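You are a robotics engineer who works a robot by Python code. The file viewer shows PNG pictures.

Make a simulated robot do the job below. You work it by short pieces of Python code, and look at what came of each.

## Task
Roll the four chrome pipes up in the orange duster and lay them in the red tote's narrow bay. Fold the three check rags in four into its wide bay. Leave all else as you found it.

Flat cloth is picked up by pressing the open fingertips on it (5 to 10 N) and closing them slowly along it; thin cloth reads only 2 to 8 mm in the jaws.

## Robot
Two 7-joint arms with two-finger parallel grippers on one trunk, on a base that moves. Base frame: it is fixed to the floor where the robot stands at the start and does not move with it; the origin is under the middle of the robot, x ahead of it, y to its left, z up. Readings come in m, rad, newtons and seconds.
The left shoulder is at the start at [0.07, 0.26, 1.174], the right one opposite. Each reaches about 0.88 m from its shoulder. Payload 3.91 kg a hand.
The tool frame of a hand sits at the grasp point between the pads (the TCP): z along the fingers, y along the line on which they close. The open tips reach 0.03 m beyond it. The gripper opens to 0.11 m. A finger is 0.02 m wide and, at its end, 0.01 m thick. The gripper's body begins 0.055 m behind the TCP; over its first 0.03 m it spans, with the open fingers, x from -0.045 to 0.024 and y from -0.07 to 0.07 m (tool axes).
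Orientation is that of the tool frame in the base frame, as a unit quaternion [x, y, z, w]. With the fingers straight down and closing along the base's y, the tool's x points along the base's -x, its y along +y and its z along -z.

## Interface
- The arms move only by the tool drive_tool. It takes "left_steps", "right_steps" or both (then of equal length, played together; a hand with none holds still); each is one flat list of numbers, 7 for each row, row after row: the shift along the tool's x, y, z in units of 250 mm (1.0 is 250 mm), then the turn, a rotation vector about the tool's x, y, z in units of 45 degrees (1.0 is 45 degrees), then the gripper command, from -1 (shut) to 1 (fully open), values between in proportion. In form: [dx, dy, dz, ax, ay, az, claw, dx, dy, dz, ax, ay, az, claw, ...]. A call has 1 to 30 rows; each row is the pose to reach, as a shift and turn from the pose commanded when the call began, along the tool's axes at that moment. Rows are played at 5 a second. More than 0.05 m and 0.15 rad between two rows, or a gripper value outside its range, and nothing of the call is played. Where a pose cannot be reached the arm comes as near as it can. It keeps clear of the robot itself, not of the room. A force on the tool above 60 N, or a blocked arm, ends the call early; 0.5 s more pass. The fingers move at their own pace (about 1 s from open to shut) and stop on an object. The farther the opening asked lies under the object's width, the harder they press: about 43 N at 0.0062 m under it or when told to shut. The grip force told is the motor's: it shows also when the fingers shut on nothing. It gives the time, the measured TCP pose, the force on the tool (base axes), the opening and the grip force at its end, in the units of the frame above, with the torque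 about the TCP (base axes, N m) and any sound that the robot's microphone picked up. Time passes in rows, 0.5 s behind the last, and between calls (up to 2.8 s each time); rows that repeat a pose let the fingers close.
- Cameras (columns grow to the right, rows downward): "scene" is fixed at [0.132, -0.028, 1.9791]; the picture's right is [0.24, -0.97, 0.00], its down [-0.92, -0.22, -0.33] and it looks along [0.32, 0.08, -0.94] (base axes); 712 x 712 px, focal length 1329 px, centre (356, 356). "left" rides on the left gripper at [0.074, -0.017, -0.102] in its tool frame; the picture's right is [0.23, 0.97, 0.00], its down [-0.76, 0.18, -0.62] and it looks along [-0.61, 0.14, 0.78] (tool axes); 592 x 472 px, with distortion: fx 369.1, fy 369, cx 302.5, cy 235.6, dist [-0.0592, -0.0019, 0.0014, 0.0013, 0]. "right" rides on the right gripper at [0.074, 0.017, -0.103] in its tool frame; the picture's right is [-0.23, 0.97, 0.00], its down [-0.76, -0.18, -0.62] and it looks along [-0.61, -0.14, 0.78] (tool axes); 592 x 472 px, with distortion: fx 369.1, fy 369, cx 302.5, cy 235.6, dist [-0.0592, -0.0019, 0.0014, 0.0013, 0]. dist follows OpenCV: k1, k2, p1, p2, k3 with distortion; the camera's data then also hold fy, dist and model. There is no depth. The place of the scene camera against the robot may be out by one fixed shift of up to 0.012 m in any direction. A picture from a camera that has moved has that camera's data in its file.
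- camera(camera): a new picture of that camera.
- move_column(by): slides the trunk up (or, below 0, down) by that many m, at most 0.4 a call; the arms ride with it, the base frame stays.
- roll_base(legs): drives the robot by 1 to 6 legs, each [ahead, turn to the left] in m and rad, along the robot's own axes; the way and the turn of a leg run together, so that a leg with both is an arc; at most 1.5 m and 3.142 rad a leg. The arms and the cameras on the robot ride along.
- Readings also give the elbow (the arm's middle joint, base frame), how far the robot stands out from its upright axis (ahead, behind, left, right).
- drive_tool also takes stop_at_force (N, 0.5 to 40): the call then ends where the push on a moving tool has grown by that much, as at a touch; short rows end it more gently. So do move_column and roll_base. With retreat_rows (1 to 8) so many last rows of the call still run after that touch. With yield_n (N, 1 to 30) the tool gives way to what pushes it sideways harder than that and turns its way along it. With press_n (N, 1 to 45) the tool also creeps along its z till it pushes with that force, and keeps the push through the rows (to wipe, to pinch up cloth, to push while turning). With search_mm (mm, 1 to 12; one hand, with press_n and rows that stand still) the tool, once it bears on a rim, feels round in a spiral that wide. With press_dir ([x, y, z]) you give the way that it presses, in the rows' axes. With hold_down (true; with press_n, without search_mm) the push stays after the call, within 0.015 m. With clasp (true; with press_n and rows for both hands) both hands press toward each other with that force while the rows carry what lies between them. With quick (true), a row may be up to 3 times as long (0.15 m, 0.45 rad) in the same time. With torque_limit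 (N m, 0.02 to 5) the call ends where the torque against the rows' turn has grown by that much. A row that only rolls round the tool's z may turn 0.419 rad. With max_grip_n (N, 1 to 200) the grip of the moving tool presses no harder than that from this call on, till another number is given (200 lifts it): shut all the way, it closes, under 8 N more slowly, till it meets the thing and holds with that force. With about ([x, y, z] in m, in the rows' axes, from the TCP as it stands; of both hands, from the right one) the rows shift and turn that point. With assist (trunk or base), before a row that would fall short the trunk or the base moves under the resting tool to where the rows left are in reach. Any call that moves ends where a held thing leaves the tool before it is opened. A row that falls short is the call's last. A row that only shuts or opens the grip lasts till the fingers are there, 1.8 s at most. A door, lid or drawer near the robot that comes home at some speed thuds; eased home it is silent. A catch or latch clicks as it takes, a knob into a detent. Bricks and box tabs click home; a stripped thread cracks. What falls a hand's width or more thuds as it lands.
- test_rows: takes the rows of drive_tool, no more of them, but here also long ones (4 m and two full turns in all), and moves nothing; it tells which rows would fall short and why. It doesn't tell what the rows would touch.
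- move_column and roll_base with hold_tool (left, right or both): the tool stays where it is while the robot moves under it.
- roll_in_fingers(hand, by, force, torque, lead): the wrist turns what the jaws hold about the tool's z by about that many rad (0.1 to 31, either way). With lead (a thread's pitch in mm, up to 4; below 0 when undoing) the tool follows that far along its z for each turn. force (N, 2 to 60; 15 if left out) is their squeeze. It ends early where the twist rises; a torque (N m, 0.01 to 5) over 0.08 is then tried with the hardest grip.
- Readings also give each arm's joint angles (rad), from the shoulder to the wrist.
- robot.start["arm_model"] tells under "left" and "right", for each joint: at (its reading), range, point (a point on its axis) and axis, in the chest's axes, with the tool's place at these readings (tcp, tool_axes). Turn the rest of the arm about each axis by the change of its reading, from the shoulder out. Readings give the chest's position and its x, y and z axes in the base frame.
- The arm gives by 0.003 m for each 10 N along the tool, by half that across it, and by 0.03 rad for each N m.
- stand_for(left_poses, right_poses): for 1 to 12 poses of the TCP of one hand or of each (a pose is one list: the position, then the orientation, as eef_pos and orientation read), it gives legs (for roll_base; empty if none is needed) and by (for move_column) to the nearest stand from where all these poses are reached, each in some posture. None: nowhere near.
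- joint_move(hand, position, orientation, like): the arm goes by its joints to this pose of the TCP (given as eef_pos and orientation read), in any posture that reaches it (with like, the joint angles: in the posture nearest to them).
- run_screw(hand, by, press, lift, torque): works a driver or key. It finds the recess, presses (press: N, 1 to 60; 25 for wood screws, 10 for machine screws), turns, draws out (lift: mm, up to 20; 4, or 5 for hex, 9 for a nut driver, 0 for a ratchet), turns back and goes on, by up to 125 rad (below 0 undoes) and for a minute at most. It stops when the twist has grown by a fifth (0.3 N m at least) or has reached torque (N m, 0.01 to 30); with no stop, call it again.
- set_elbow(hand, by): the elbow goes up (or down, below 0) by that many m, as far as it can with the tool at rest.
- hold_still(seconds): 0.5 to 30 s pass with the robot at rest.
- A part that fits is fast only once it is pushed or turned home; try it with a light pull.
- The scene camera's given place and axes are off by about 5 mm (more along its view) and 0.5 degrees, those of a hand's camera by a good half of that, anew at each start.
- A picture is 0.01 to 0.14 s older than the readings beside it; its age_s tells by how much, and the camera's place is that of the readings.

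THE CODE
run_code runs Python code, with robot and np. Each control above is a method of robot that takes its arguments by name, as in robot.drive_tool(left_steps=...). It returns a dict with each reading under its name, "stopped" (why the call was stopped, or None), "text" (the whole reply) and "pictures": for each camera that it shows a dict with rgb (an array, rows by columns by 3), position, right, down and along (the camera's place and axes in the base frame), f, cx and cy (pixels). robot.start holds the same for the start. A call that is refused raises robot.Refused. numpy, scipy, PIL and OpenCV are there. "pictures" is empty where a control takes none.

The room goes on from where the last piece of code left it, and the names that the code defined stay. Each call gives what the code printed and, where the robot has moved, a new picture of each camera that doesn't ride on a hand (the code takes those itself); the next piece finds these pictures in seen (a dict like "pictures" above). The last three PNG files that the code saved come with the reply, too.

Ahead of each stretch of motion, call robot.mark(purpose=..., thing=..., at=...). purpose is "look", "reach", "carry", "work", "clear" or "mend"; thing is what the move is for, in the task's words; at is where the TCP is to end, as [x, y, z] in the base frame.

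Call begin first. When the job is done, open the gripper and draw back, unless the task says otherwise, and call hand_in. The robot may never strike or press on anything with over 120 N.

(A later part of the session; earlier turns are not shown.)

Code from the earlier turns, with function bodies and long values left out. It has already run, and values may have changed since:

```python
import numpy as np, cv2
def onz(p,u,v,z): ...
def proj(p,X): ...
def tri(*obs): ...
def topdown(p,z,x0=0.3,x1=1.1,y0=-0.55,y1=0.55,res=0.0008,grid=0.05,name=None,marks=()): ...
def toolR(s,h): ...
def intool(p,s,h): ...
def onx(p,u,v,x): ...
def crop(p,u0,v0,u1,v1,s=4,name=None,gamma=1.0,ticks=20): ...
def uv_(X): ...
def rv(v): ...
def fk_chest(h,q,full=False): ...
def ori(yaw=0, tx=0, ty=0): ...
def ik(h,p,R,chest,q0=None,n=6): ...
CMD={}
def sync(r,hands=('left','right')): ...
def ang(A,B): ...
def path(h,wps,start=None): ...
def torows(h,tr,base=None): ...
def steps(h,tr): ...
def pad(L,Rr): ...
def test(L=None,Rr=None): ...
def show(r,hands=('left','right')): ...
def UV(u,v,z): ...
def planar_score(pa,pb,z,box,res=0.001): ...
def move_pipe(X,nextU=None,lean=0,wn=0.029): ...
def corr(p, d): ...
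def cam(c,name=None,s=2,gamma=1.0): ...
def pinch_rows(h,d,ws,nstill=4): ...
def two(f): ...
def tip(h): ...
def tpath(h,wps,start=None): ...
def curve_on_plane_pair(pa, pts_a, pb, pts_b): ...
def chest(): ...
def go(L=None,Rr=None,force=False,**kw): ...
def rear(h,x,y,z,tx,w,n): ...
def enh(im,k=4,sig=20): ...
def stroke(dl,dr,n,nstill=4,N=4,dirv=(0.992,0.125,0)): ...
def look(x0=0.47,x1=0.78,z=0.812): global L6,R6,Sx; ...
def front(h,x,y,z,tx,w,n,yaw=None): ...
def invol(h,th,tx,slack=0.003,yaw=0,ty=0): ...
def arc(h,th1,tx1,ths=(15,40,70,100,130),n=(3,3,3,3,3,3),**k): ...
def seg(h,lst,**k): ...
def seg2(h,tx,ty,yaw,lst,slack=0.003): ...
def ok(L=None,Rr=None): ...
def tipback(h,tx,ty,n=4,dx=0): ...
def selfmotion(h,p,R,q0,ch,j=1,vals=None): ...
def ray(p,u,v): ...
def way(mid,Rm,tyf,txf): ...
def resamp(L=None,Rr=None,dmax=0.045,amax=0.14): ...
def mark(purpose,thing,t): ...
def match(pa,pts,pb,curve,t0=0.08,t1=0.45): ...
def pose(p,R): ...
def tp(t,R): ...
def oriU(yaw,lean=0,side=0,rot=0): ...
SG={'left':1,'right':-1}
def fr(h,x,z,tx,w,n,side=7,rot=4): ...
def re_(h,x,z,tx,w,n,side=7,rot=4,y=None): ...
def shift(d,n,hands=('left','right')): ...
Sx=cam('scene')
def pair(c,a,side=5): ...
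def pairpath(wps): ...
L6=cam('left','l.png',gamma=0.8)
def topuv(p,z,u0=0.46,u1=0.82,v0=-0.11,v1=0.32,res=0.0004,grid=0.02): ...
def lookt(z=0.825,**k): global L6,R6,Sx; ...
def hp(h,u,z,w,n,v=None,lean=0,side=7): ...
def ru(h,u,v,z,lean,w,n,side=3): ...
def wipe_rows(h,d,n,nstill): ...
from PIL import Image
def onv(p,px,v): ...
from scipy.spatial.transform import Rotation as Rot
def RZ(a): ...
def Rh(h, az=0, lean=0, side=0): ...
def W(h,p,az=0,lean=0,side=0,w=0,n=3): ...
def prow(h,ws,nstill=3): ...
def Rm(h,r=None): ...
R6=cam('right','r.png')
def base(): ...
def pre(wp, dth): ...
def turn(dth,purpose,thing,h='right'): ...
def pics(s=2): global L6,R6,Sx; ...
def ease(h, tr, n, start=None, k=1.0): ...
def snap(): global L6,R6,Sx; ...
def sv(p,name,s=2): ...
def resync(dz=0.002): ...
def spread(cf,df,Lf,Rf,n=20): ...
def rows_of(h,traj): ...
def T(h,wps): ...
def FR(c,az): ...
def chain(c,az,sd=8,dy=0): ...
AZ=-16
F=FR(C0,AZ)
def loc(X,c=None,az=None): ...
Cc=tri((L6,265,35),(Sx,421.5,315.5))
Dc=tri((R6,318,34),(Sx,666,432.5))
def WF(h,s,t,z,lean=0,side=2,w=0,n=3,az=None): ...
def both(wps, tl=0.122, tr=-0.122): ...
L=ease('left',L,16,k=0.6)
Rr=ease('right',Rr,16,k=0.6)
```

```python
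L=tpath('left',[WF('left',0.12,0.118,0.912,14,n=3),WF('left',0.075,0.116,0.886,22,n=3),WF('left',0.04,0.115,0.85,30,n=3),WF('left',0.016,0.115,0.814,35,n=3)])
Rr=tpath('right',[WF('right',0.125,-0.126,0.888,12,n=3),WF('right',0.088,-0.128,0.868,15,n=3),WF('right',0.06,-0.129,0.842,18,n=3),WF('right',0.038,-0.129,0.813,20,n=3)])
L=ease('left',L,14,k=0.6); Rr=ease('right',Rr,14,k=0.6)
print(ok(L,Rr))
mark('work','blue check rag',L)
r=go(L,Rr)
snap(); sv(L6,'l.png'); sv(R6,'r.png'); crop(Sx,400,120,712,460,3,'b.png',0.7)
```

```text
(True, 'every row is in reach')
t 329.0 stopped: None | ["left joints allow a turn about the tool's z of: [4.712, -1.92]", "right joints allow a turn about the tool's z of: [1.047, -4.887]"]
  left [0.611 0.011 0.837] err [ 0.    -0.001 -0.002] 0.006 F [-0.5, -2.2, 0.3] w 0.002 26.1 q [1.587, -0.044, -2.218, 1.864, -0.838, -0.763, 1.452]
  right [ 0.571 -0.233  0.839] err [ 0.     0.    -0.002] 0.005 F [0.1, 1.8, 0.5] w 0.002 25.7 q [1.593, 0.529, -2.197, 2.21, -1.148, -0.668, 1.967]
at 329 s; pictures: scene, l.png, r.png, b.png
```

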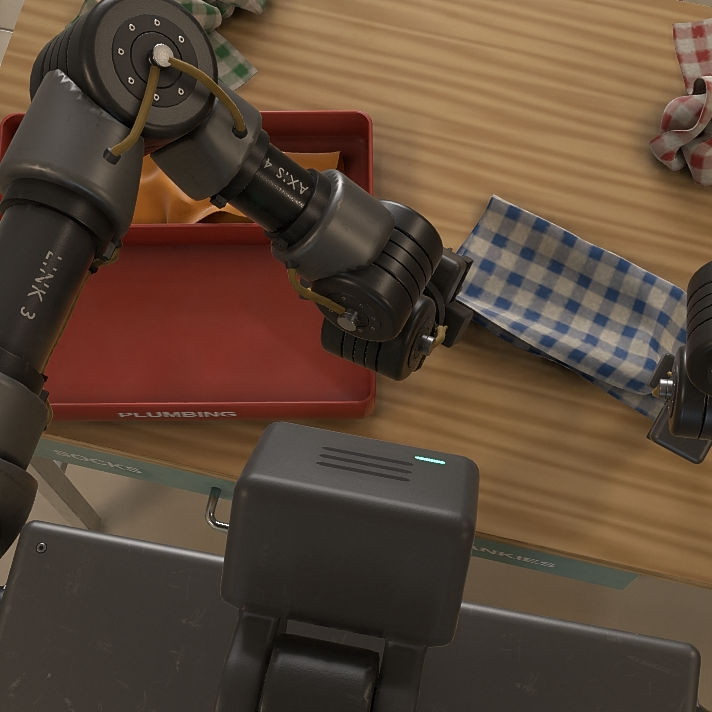

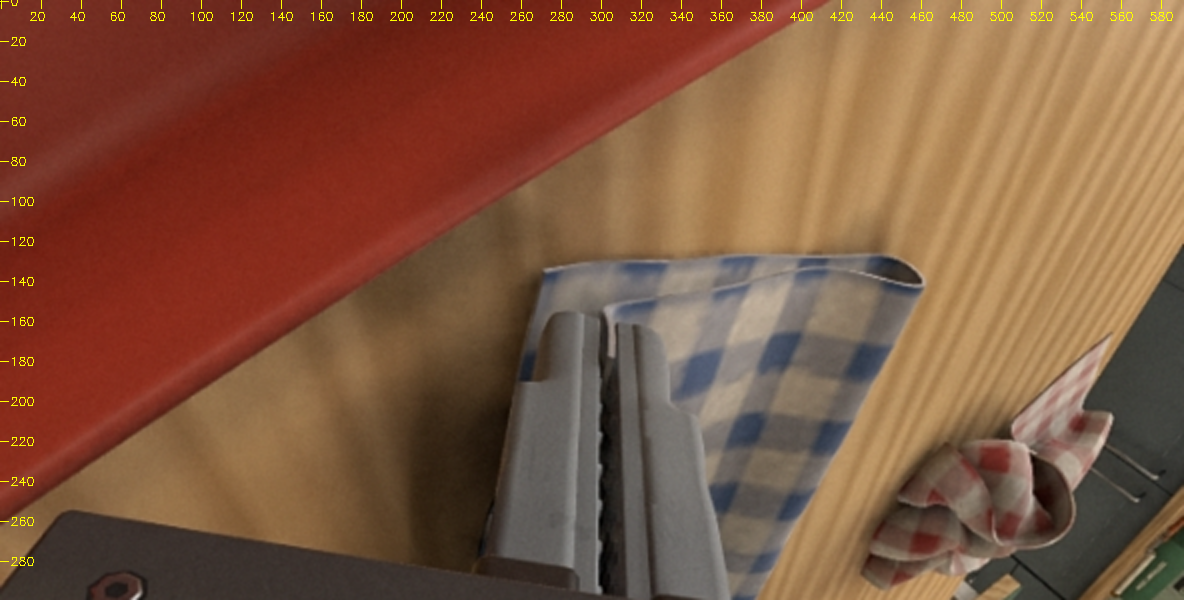

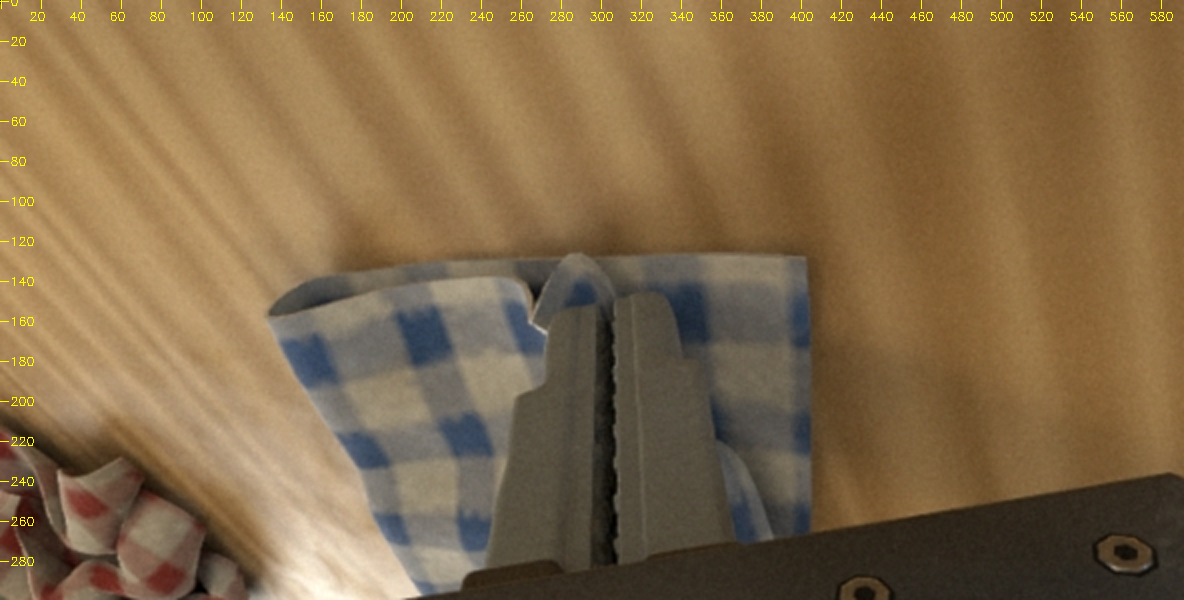

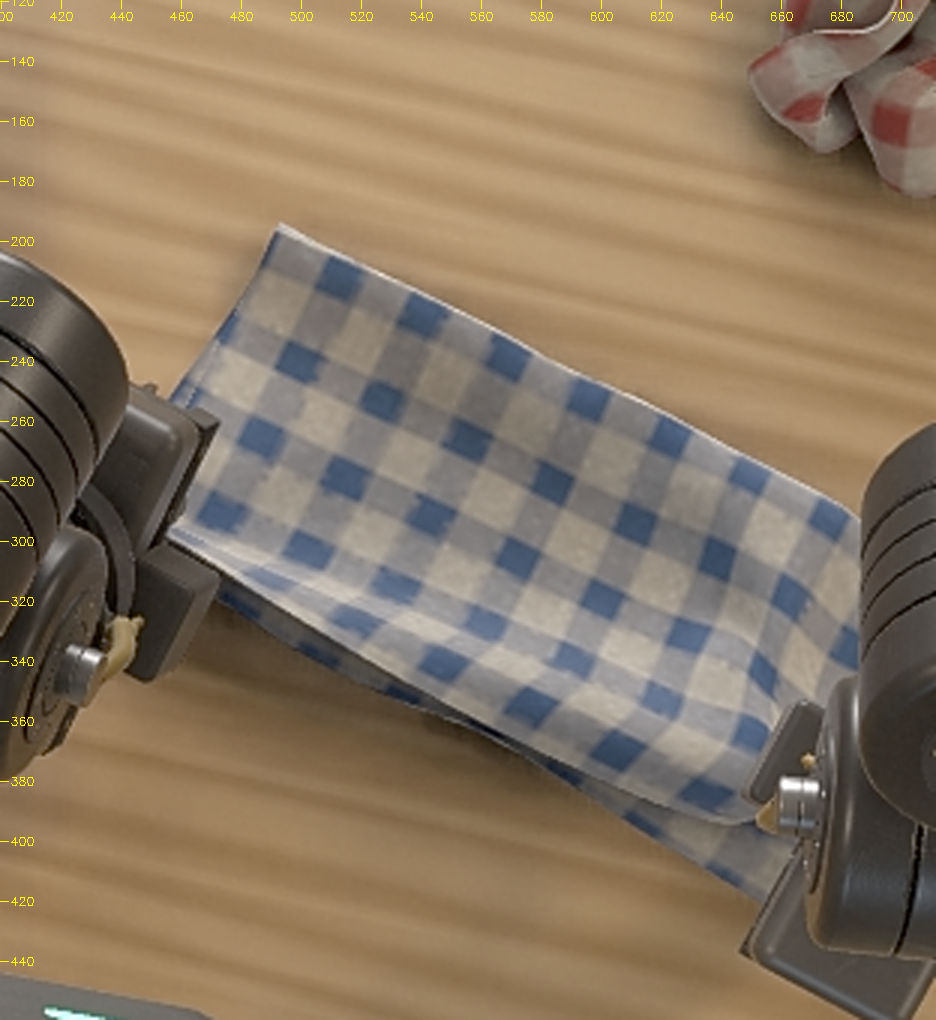

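```python
print(loc(onz(L6,461,142,0.808)),loc(onz(R6,134,157,0.808)),loc(onz(L6,270.5,134,0.801)),loc(onz(R6,403,127.5,0.801)))
def opn(h,w,keep=-1,dz=0):
    # open to w with the rear (-1) or front (+1) finger kept in place (0: symmetric)
    p,R,w0=CMD[h]; y=R[:,1]*SG[h]   # forward along the closing line
    return (p-keep*y*(w-w0)/2+[0,0,dz],R,w)
l1=opn('left',0.022,-1); r1=opn('right',0.044,0,0.007)
L=[l1,l1]+tpath('left',[WF('left',0.0,0.116,0.845,32,w=0.024,n=2),WF('left',0.0,0.10,0.89,12,5,0.04,3,az=AZ+18)],start=l1)
Rr=[r1,r1]+tpath('right',[WF('right',0.034,-0.129,0.85,18,w=0.044,n=2),WF('right',0.06,-0.115,0.89,6,5,0.05,3,az=AZ+18)],start=r1)
L,Rr=resamp(L,Rr); print(len(L),ok(L,Rr))
mark('clear','blue check rag',L)
r=go(L,Rr)
snap(); sv(L6,'l.png'); sv(R6,'r.png'); crop(Sx,400,120,712,460,3,'b.png',0.7)
```

```text
[0.134 0.119 0.808] [ 0.126 -0.141  0.808] [0.004 0.13  0.801] [-0.002 -0.143  0.801]
8 (True, 'every row is in reach')
t 331.4 stopped: None | ["left joints allow a turn about the tool's z of: [5.061, -1.222]", "right joints allow a turn about the tool's z of: [1.571, -4.363]"]
  left [ 0.602 -0.003  0.918] err [ 0.    -0.001 -0.001] 0.003 F [-0.7, 0.3, -0.7] w 0.04 0.1 q [1.758, -0.054, -1.99, 1.766, -1.072, -0.119, 1.775]
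  right [ 0.603 -0.23   0.917] err [-0.    -0.    -0.002] 0.004 F [-0.5, 0.3, 0.0] w 0.0499 0.1 q [1.791, 0.686, -2.077, 2.094, -1.061, -0.115, 1.37]
at 331 s; pictures: scene, l.png, r.png, b.png
```

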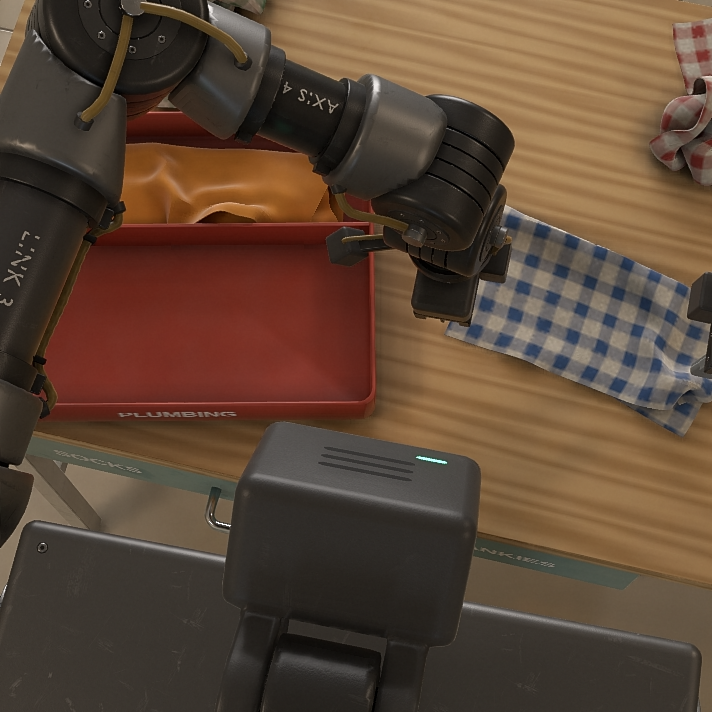

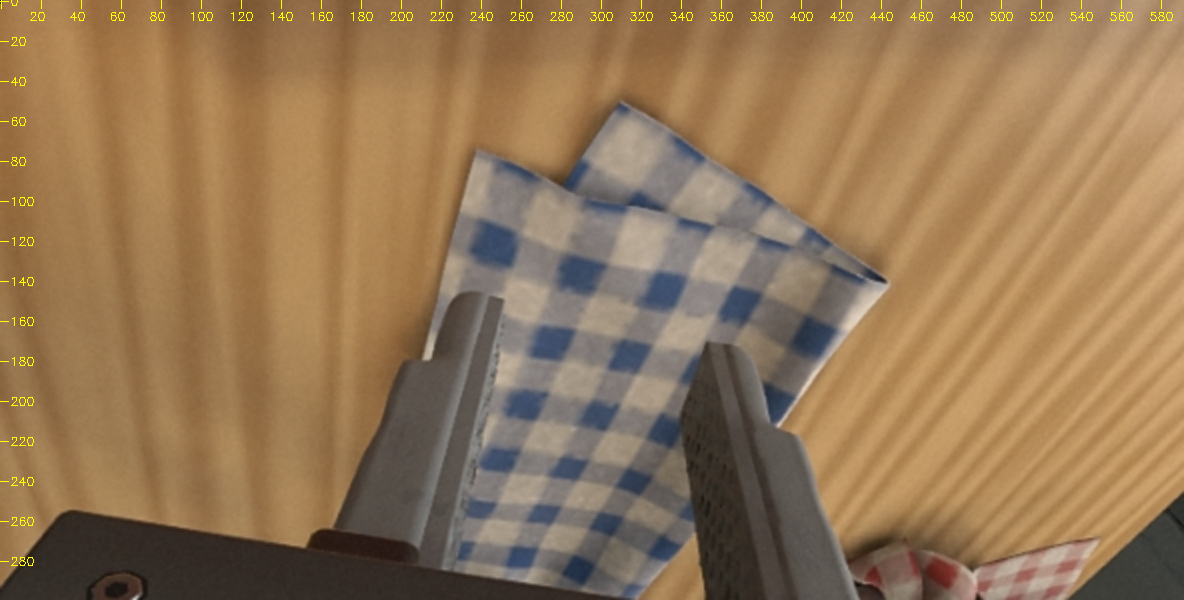

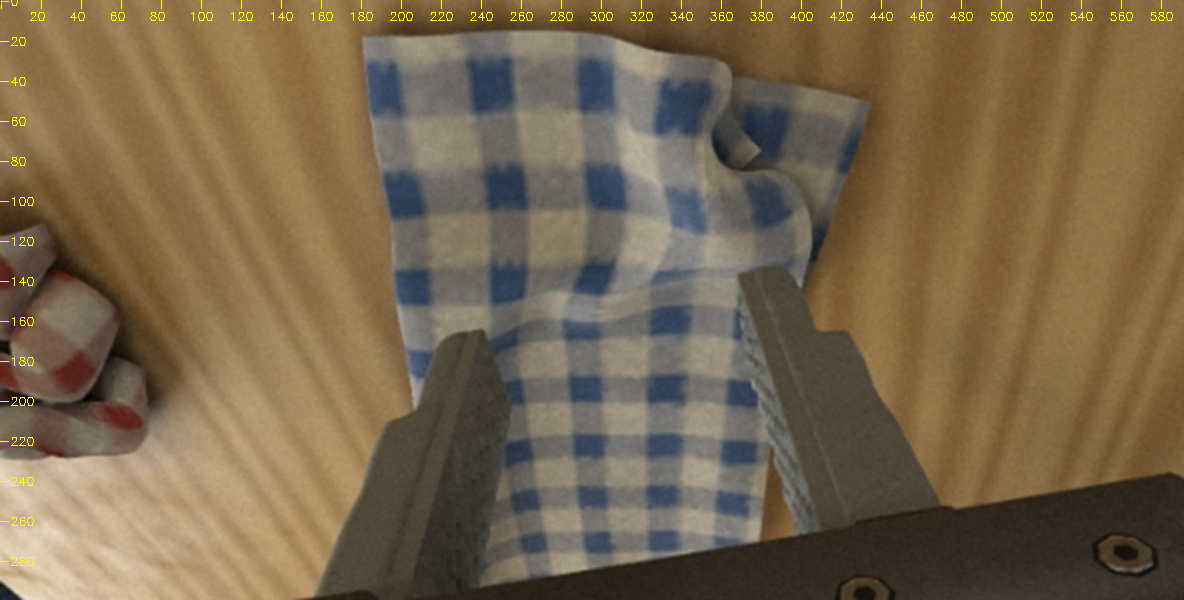

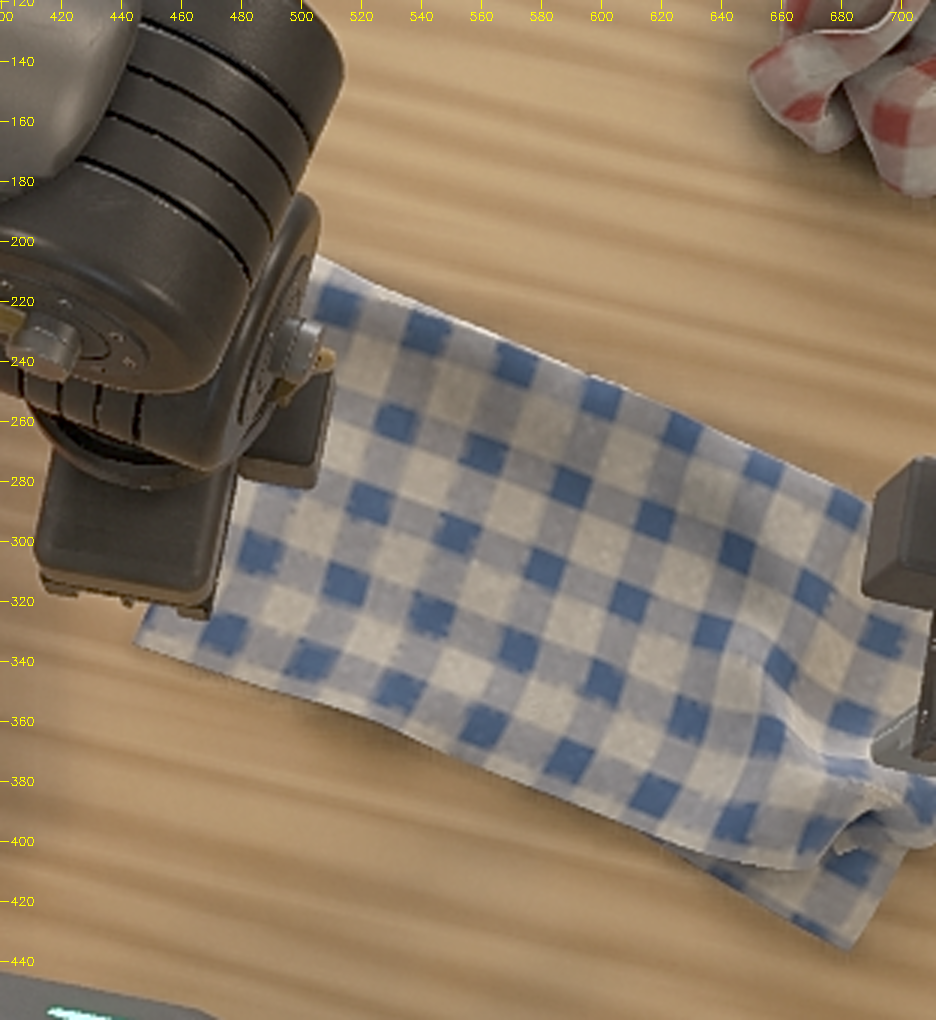

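```python
for nm,p,px,z in [('B',L6,(238,74),0.802),('C',L6,(310,50),0.801),('foldL',L6,(443,141),0.806),('A',R6,(379,76),0.803),('D',R6,(434,50),0.801),('foldR',R6,(181,18),0.806),('arch',R6,(363,35),0.81),('arch2',R6,(356,65),0.815),('arch3',R6,(385,85),0.81),('edge',R6,(404,115),0.805),('sq1',R6,(341,53),0.812),('sq2',R6,(297,42),0.806),('sq3',R6,(245,42),0.804),('sq4',R6,(384,98),0.808),('sq5',R6,(342,103),0.81)]:
    print(nm,loc(onz(p,*px,z)))
print(loc(onz(Sx,444.5,335,0.802)))
crop(R6,270,0,450,170,6,'r.png',0.8); crop(Sx,610,300,712,450,8,'b.png',0.8)
```

```text
B [-0.022  0.098  0.802]
C [0.007 0.127 0.801]
foldL [0.121 0.122 0.806]
A [ 0.025 -0.128  0.803]
D [-0.001 -0.145  0.801]
foldR [ 0.132 -0.148  0.806]
arch [ 0.038 -0.15   0.81 ]
arch2 [ 0.04  -0.136  0.815]
arch3 [ 0.022 -0.126  0.81 ]
edge [ 0.006 -0.108  0.805]
sq1 [ 0.048 -0.141  0.812]
sq2 [ 0.071 -0.142  0.806]
sq3 [ 0.099 -0.138  0.804]
sq4 [ 0.02  -0.118  0.808]
sq5 [ 0.043 -0.113  0.81 ]
[-0.03   0.09   0.802]
at 331 s; pictures: r.png, b.png
```

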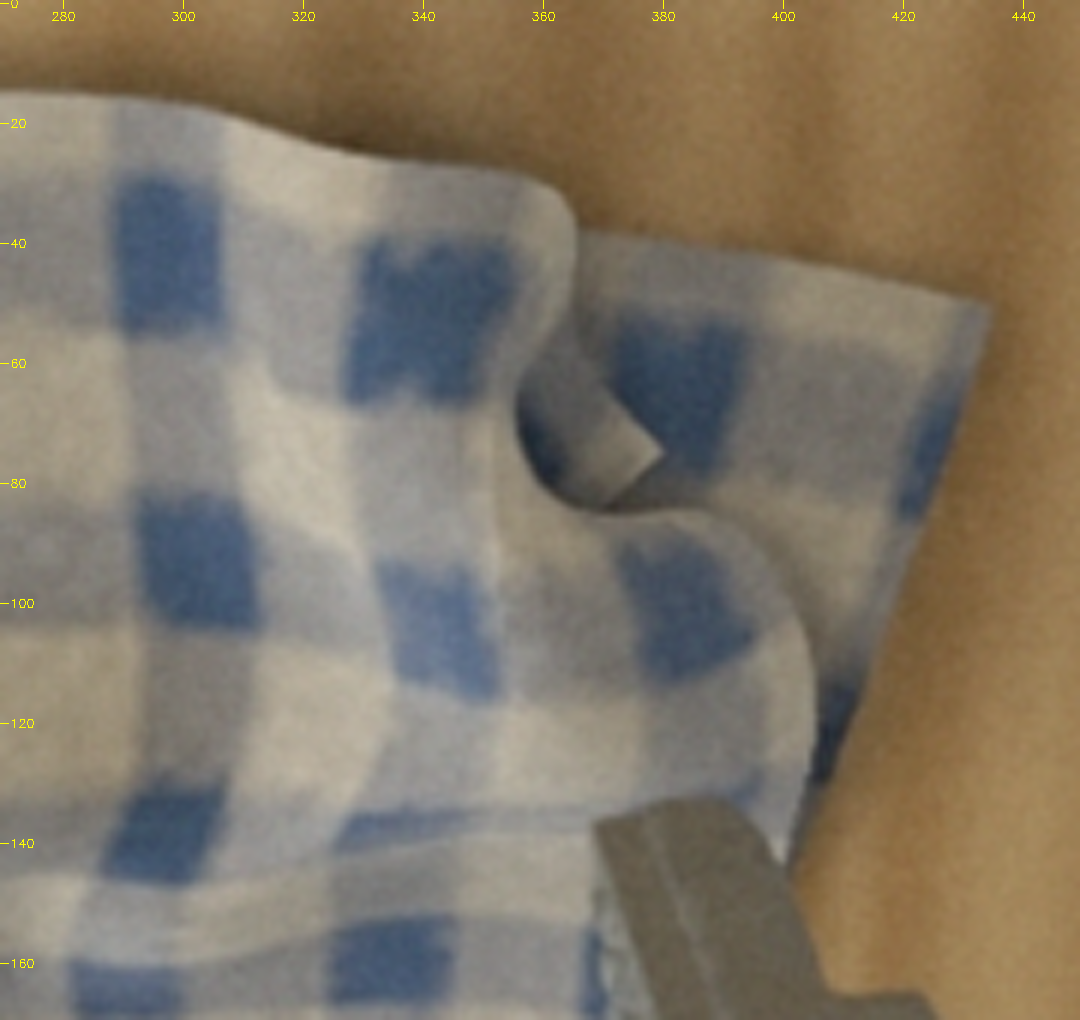

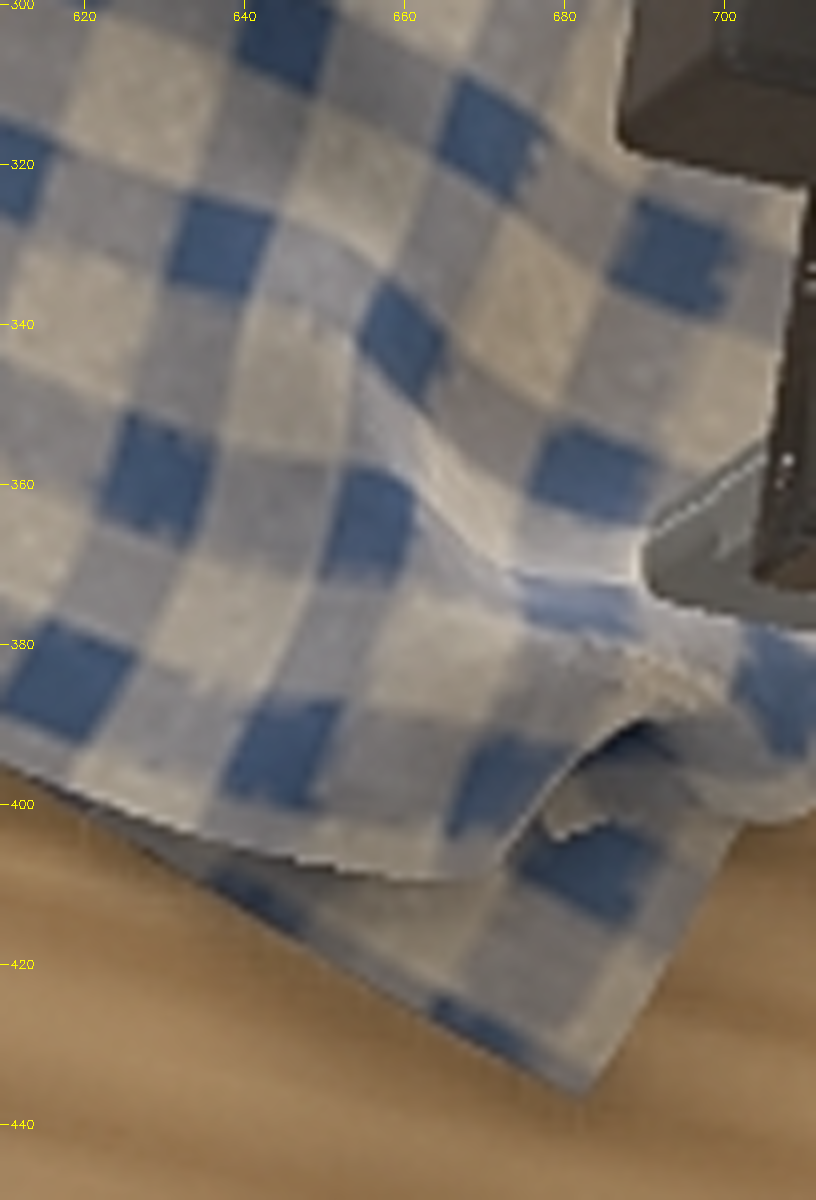

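```python
L=tpath('left',[WF('left',-0.022,0.088,0.845,0,0,0.004,3,az=AZ+3),WF('left',-0.0245,0.085,0.8045,-3,0,0.0,3)])
print(ok(L,None))
mark('mend','blue check rag',L)
r=go(L,None)
L6=cam('left','l.png')
```

```text
(True, 'every row is in reach')
t 333.2 stopped: None | ["left joints allow a turn about the tool's z of: [4.538, -1.745]"]
  left [ 0.582 -0.013  0.832] err [ 0.    -0.001 -0.002] 0.006 F [-0.3, 0.2, 0.0] w 0.0 26.7 q [1.597, -0.182, -2.11, 1.454, -1.044, 0.14, 1.312]
at 333 s; pictures: scene, l.png
```

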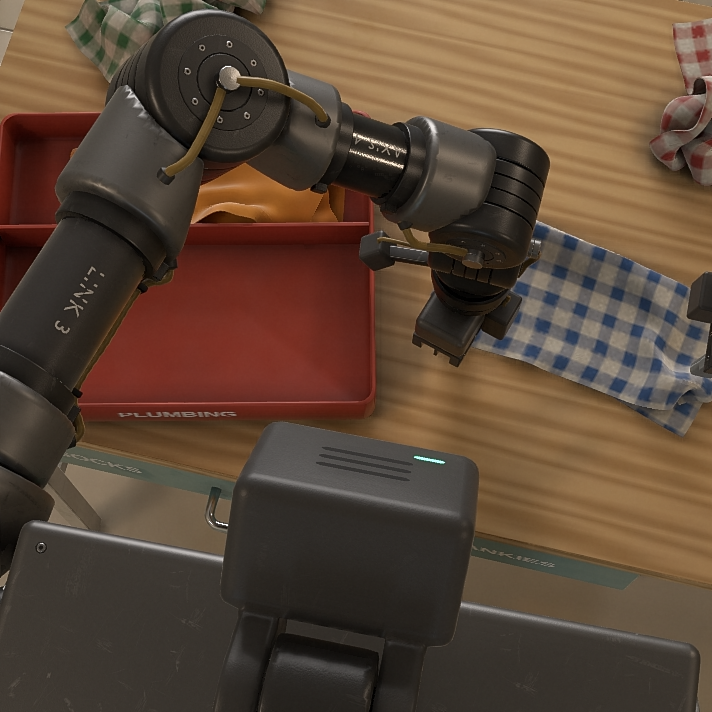

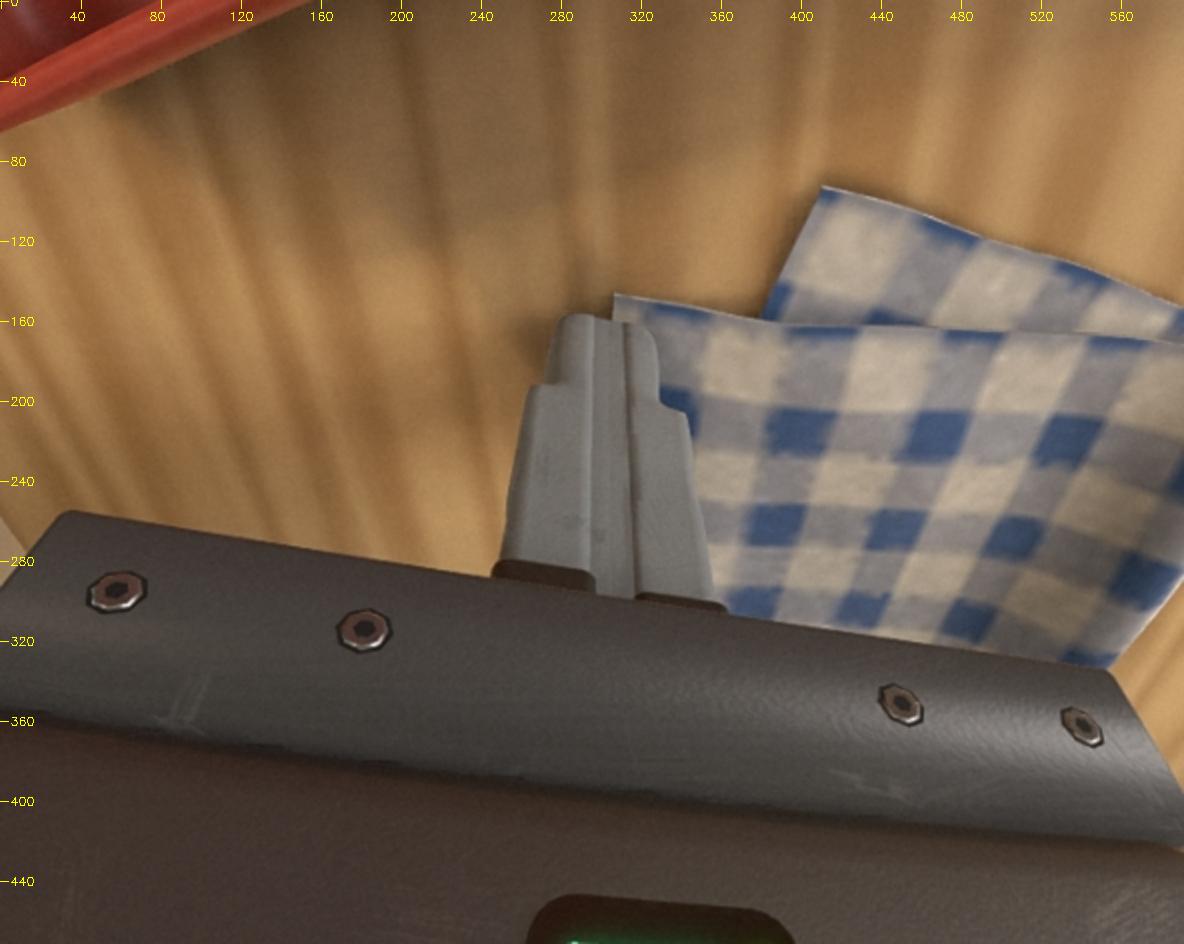

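```python
L=wipe_rows('left',F(0.021,0.031,0)-F(0,0,0),6,3)
mark('mend','blue check rag',L)
r=go(L,None,press_n=3); sync(r,('left',))
snap(); sv(L6,'l.png'); sv(R6,'r.png')
```

```text
t 335.4 stopped: None | ["left joints allow a turn about the tool's z of: [4.363, -1.92]"]
  left [0.61  0.011 0.832] err [-0.    -0.001 -0.003] 0.006 F [-1.4, -0.9, 3.3] w 0.0 26.6 q [1.602, -0.138, -2.133, 1.398, -1.031, 0.176, 1.218]
at 335 s; pictures: scene, l.png, r.png
```

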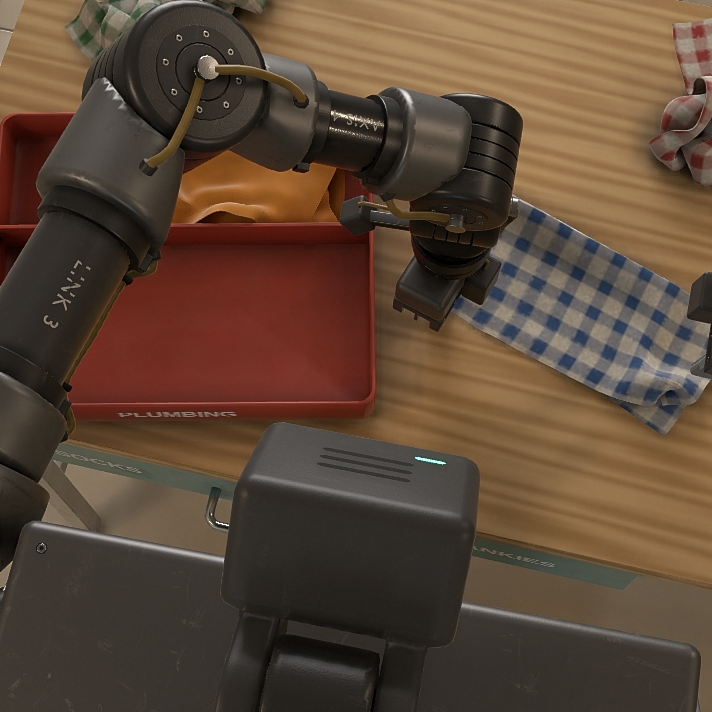

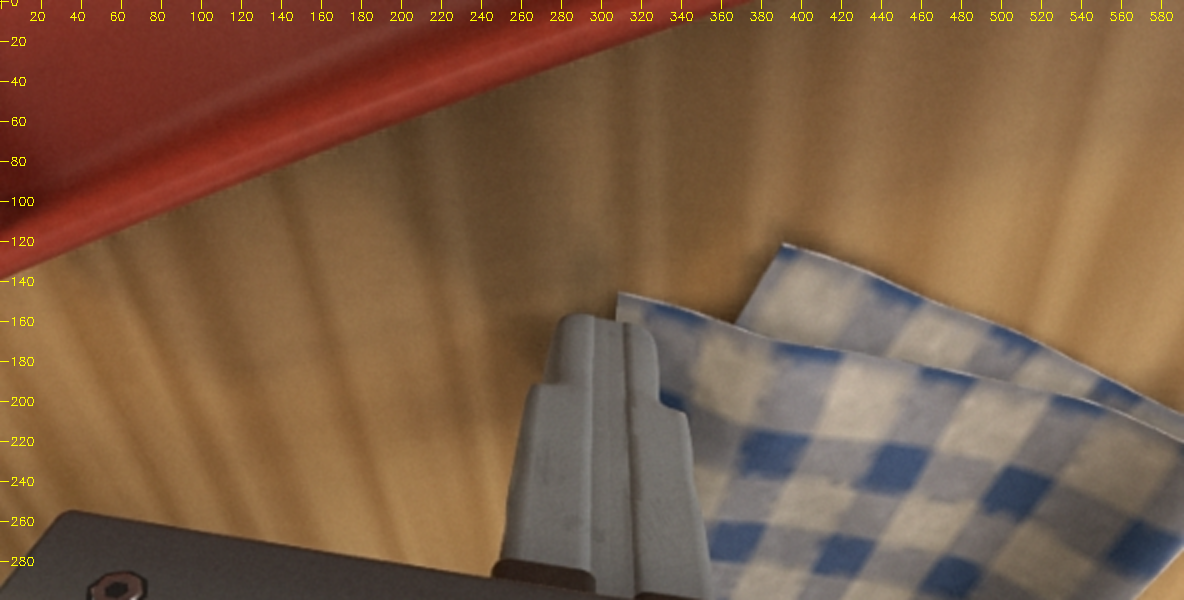

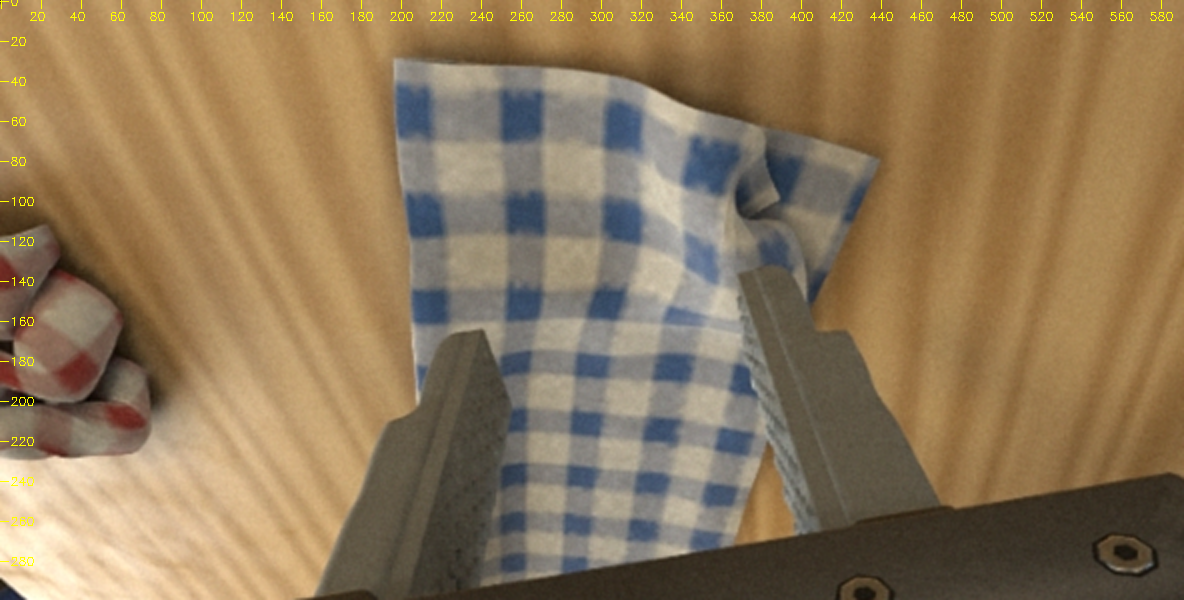

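```python
for nm,p,px,z in [('B',L6,(308.5,145.5),0.801),('C',L6,(391,121),0.801),('D',R6,(439,78),0.801),('A',R6,(389,99),0.803),('foldR',R6,(197,29),0.806)]:
    print(nm,loc(onz(p,*px,z)))
print([loc(onz(Sx,*px,0.803)) for px in [(666,435),(518,197),(600,242),(689,290),(460,317),(540,364),(620,407)]])
def topF(p,z=0.803,s0=-0.06,s1=0.2,t0=-0.19,t1=0.19,res=0.0004,name=None):
    import cv2
    ss=np.arange(s1,s0,-res); tt=np.arange(t1,t0,-res); Sg,Tg=np.meshgrid(ss,tt,indexing='ij')
    o=F(0,0,z); ex=F(1,0,z)-o; ey=F(0,1,z)-o
    X=o+Sg[...,None]*ex+Tg[...,None]*ey
    uv=proj(p,X.reshape(-1,3)).reshape(*Sg.shape,2).astype(np.float32)
    im=cv2.remap(p['rgb'],uv[...,0],uv[...,1],cv2.INTER_CUBIC)
    im=(np.clip(im/255.,0,1)**0.8*255).astype(np.uint8).copy()
    for s in np.arange(np.ceil(s0/0.02)*0.02,s1,0.02):
        y=int((s1-s)/res); cv2.line(im,(0,y),(im.shape[1],y),(255,255,0),1) if abs(round(s/0.02))%5==0 else cv2.line(im,(0,y),(25,y),(255,255,0),1); cv2.putText(im,'%.2f'%s,(28,y+4),0,0.4,(255,255,0),1)
    for t in np.arange(np.ceil(t0/0.02)*0.02,t1,0.02):
        x=int((t1-t)/res); cv2.line(im,(x,0),(x,im.shape[0]),(255,255,0),1) if abs(round(t/0.02))%5==0 else cv2.line(im,(x,0),(x,15),(255,255,0),1); cv2.putText(im,'%.2f'%t,(x-18,28),0,0.4,(255,255,0),1)
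    if name: Image.fromarray(im).save(name)
    return im
_=topF(Sx,name='a.png'); _=topF(R6,name='b.png')
```

```text
B [-0.005  0.13   0.801]
C [0.022 0.147 0.801]
D [-0.008 -0.13   0.801]
A [ 0.017 -0.115  0.803]
foldR [ 0.124 -0.143  0.806]
[array([-0.015, -0.133,  0.803]), array([0.133, 0.097, 0.803]), array([0.129, 0.006, 0.803]), array([ 0.127, -0.091,  0.803]), array([-0.007,  0.086,  0.803]), array([-0.011, -0.001,  0.803]), array([-0.012, -0.085,  0.803])]
at 335 s; pictures: a.png, b.png
```

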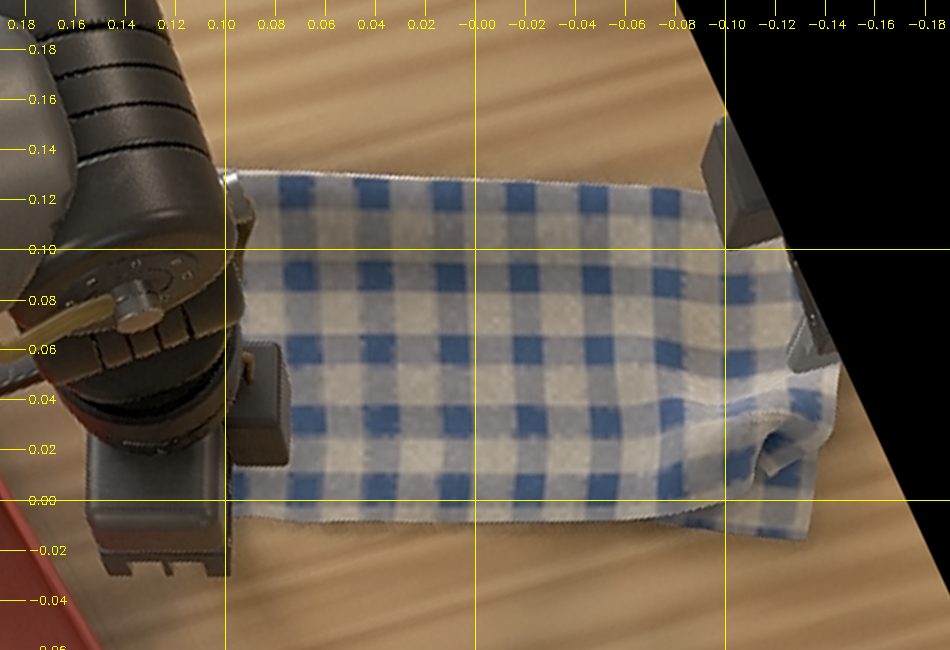

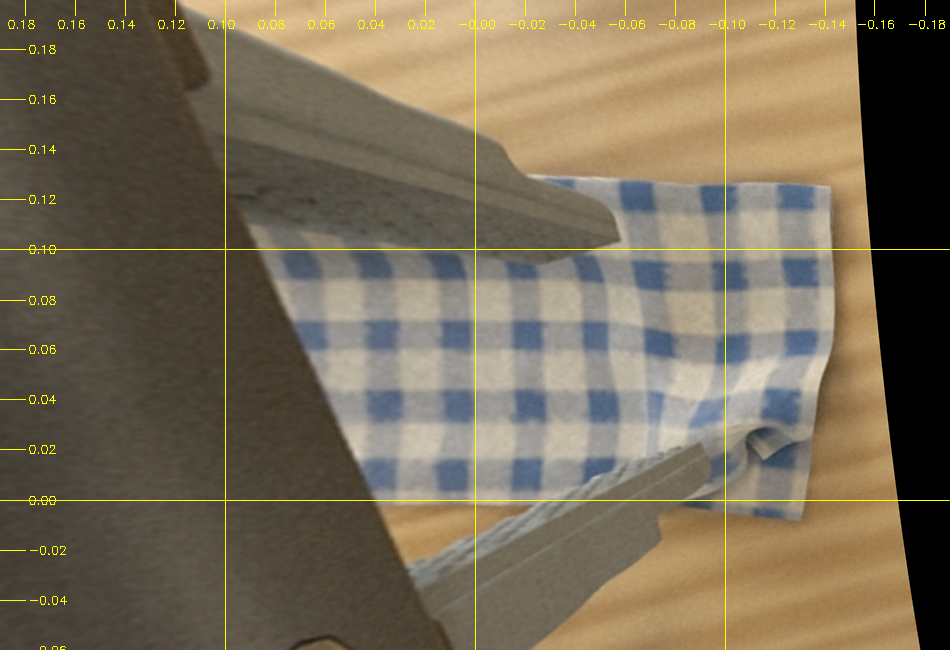

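```python
t0=loc(tip('left')); A2=AZ+90
L=tpath('left',[WF('left',t0[0],t0[1],0.83,-2,1,0.005,2),WF('left',0.0,0.06,0.86,0,7,0.05,5,az=AZ+45),WF('left',0.026,-0.003,0.84,0,10,0.052,6,az=A2),WF('left',0.026,-0.003,0.8085,0,10,0.052,3,az=A2)])
Rr=tpath('right',[WF('right',0.085,-0.10,0.885,4,6,0.052,2,az=AZ+26),WF('right',0.125,-0.06,0.865,0,8,0.052,5,az=AZ+55),WF('right',0.114,-0.006,0.84,0,10,0.052,6,az=A2),WF('right',0.114,-0.006,0.8085,0,10,0.052,3,az=A2)])
L,Rr=resamp(L,Rr); print(len(L),ok(L,Rr))
```

```text
18 (True, 'every row is in reach')
at 335 s; pictures: scene
```

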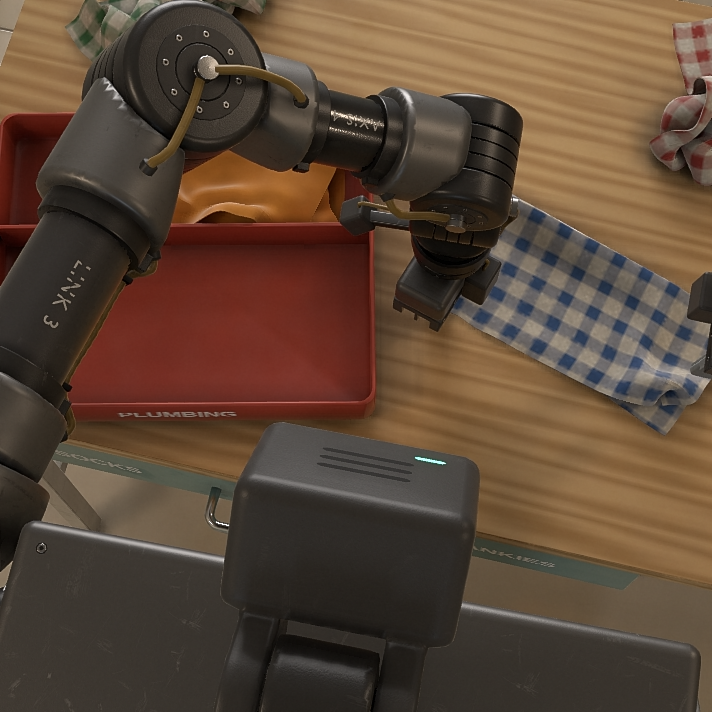

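```python
mark('reach','blue check rag',L)
r=go(L,Rr)
print([ (h,Rm(h)[2,1].round(4)) for h in ('left','right')])
snap(); sv(L6,'l.png'); sv(R6,'r.png')
```

```text
t 339.7 stopped: None | ["left joints allow a turn about the tool's z of: [5.934, -0.349]", "right joints allow a turn about the tool's z of: [3.316, -2.967]"]
  left [ 0.6   -0.108  0.836] err [ 0.001  0.    -0.002] 0.006 F [-0.8, 0.0, -0.7] w 0.0511 0.0 q [1.449, -0.333, -1.885, 1.234, -1.215, -0.188, 2.81]
  right [ 0.693 -0.138  0.836] err [-0.     0.    -0.002] 0.006 F [-0.4, 0.4, 0.4] w 0.0518 0.0 q [1.614, 0.218, -2.199, 1.292, -0.997, 0.374, -0.117]
[('left', np.float64(-0.0009)), ('right', np.float64(-0.006))]
at 340 s; pictures: scene, l.png, r.png
```

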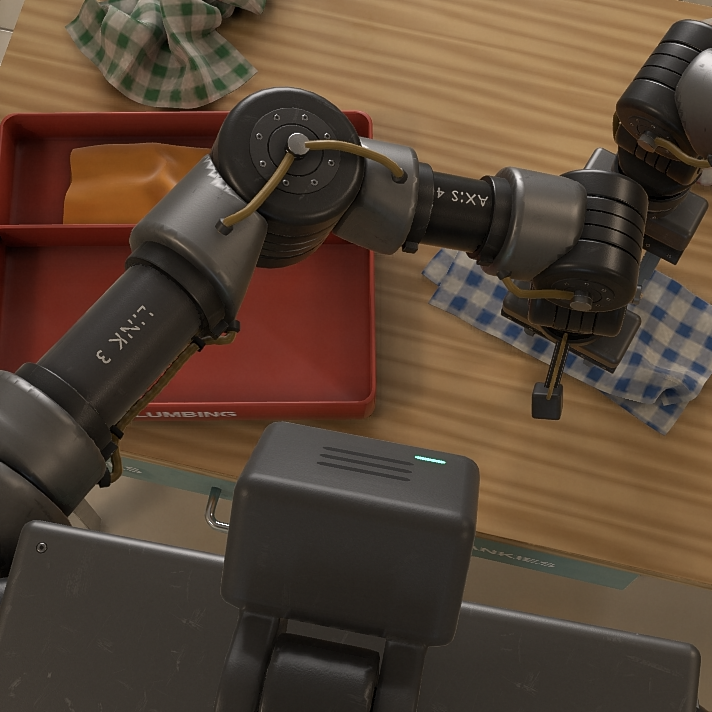

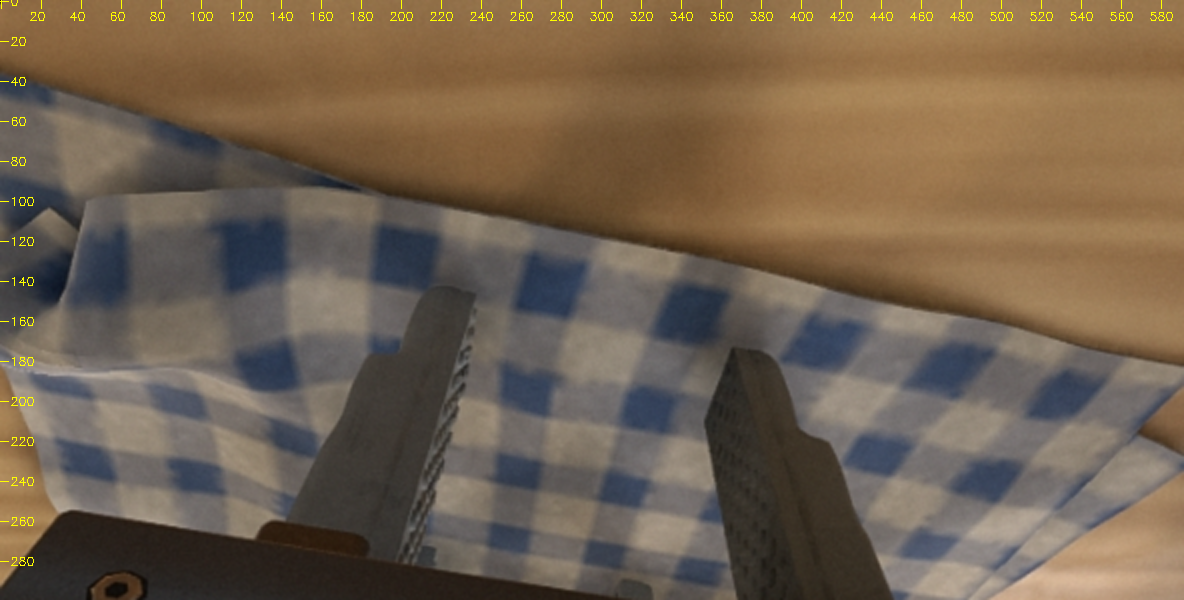

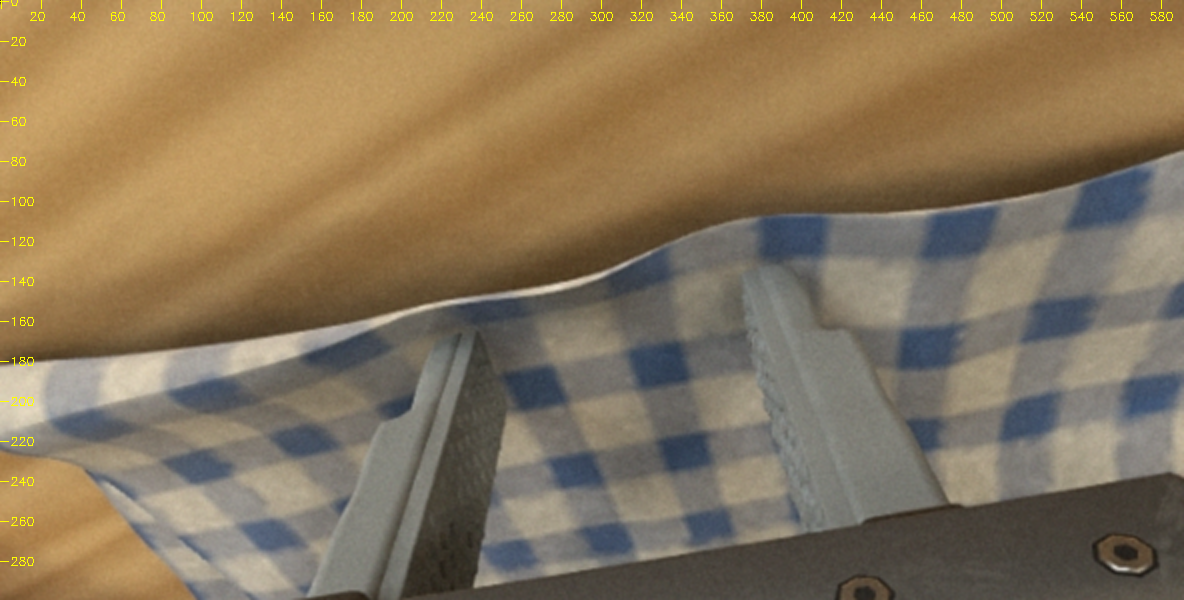

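```python
def level(h):
    # commanded orientation that takes out the measured tilt of the closing line
    e=Rm(h)[2,1]; R=CMD[h][1]; x=R[:,0].copy(); x[2]=0; x/=np.linalg.norm(x)
    best=min((Rot.from_rotvec(x*a).as_matrix() for a in (e,-e)),key=lambda Q:abs((Q@Rm(h))[2,1]))
    return best@R
def pinch(hs,ws,N=7,G=27,nstill=3):
    tr={}
    for h in hs:
        R=level(h); p=tp(tip(h),R); w=CMD[h][2]
        tr[h]=[(p,R,w)]*nstill+[(p,R,x) for x in ws]
    r=go(tr.get('left'),tr.get('right'),press_n=N,max_grip_n=G); sync(r,hs)
    for h in hs: CMD[h][2]=0.0
    return r
robot.mark(purpose='work',thing='blue check rag',at=[float(x) for x in CMD['left'][0]])
r=pinch(('left','right'),(0.044,0.036,0.028,0.02,0.012,0,0))
snap(); sv(L6,'l.png'); sv(R6,'r.png')
```

```text
t 344.9 stopped: None | ["left joints allow a turn about the tool's z of: [5.934, -0.349]", "right joints allow a turn about the tool's z of: [3.316, -2.967]"]
  left [ 0.6   -0.11   0.834] err [ 0.001 -0.001 -0.004] 0.01 F [-0.1, -1.8, 6.0] w 0.0034 27.1 q [1.442, -0.339, -1.888, 1.218, -1.213, -0.195, 2.798]
  right [ 0.691 -0.138  0.833] err [-0.002  0.001 -0.005] 0.004 F [-1.8, -0.9, 6.9] w 0.0023 26.1 q [1.607, 0.209, -2.201, 1.281, -1.004, 0.372, -0.12]
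at 345 s; pictures: scene, l.png, r.png
```

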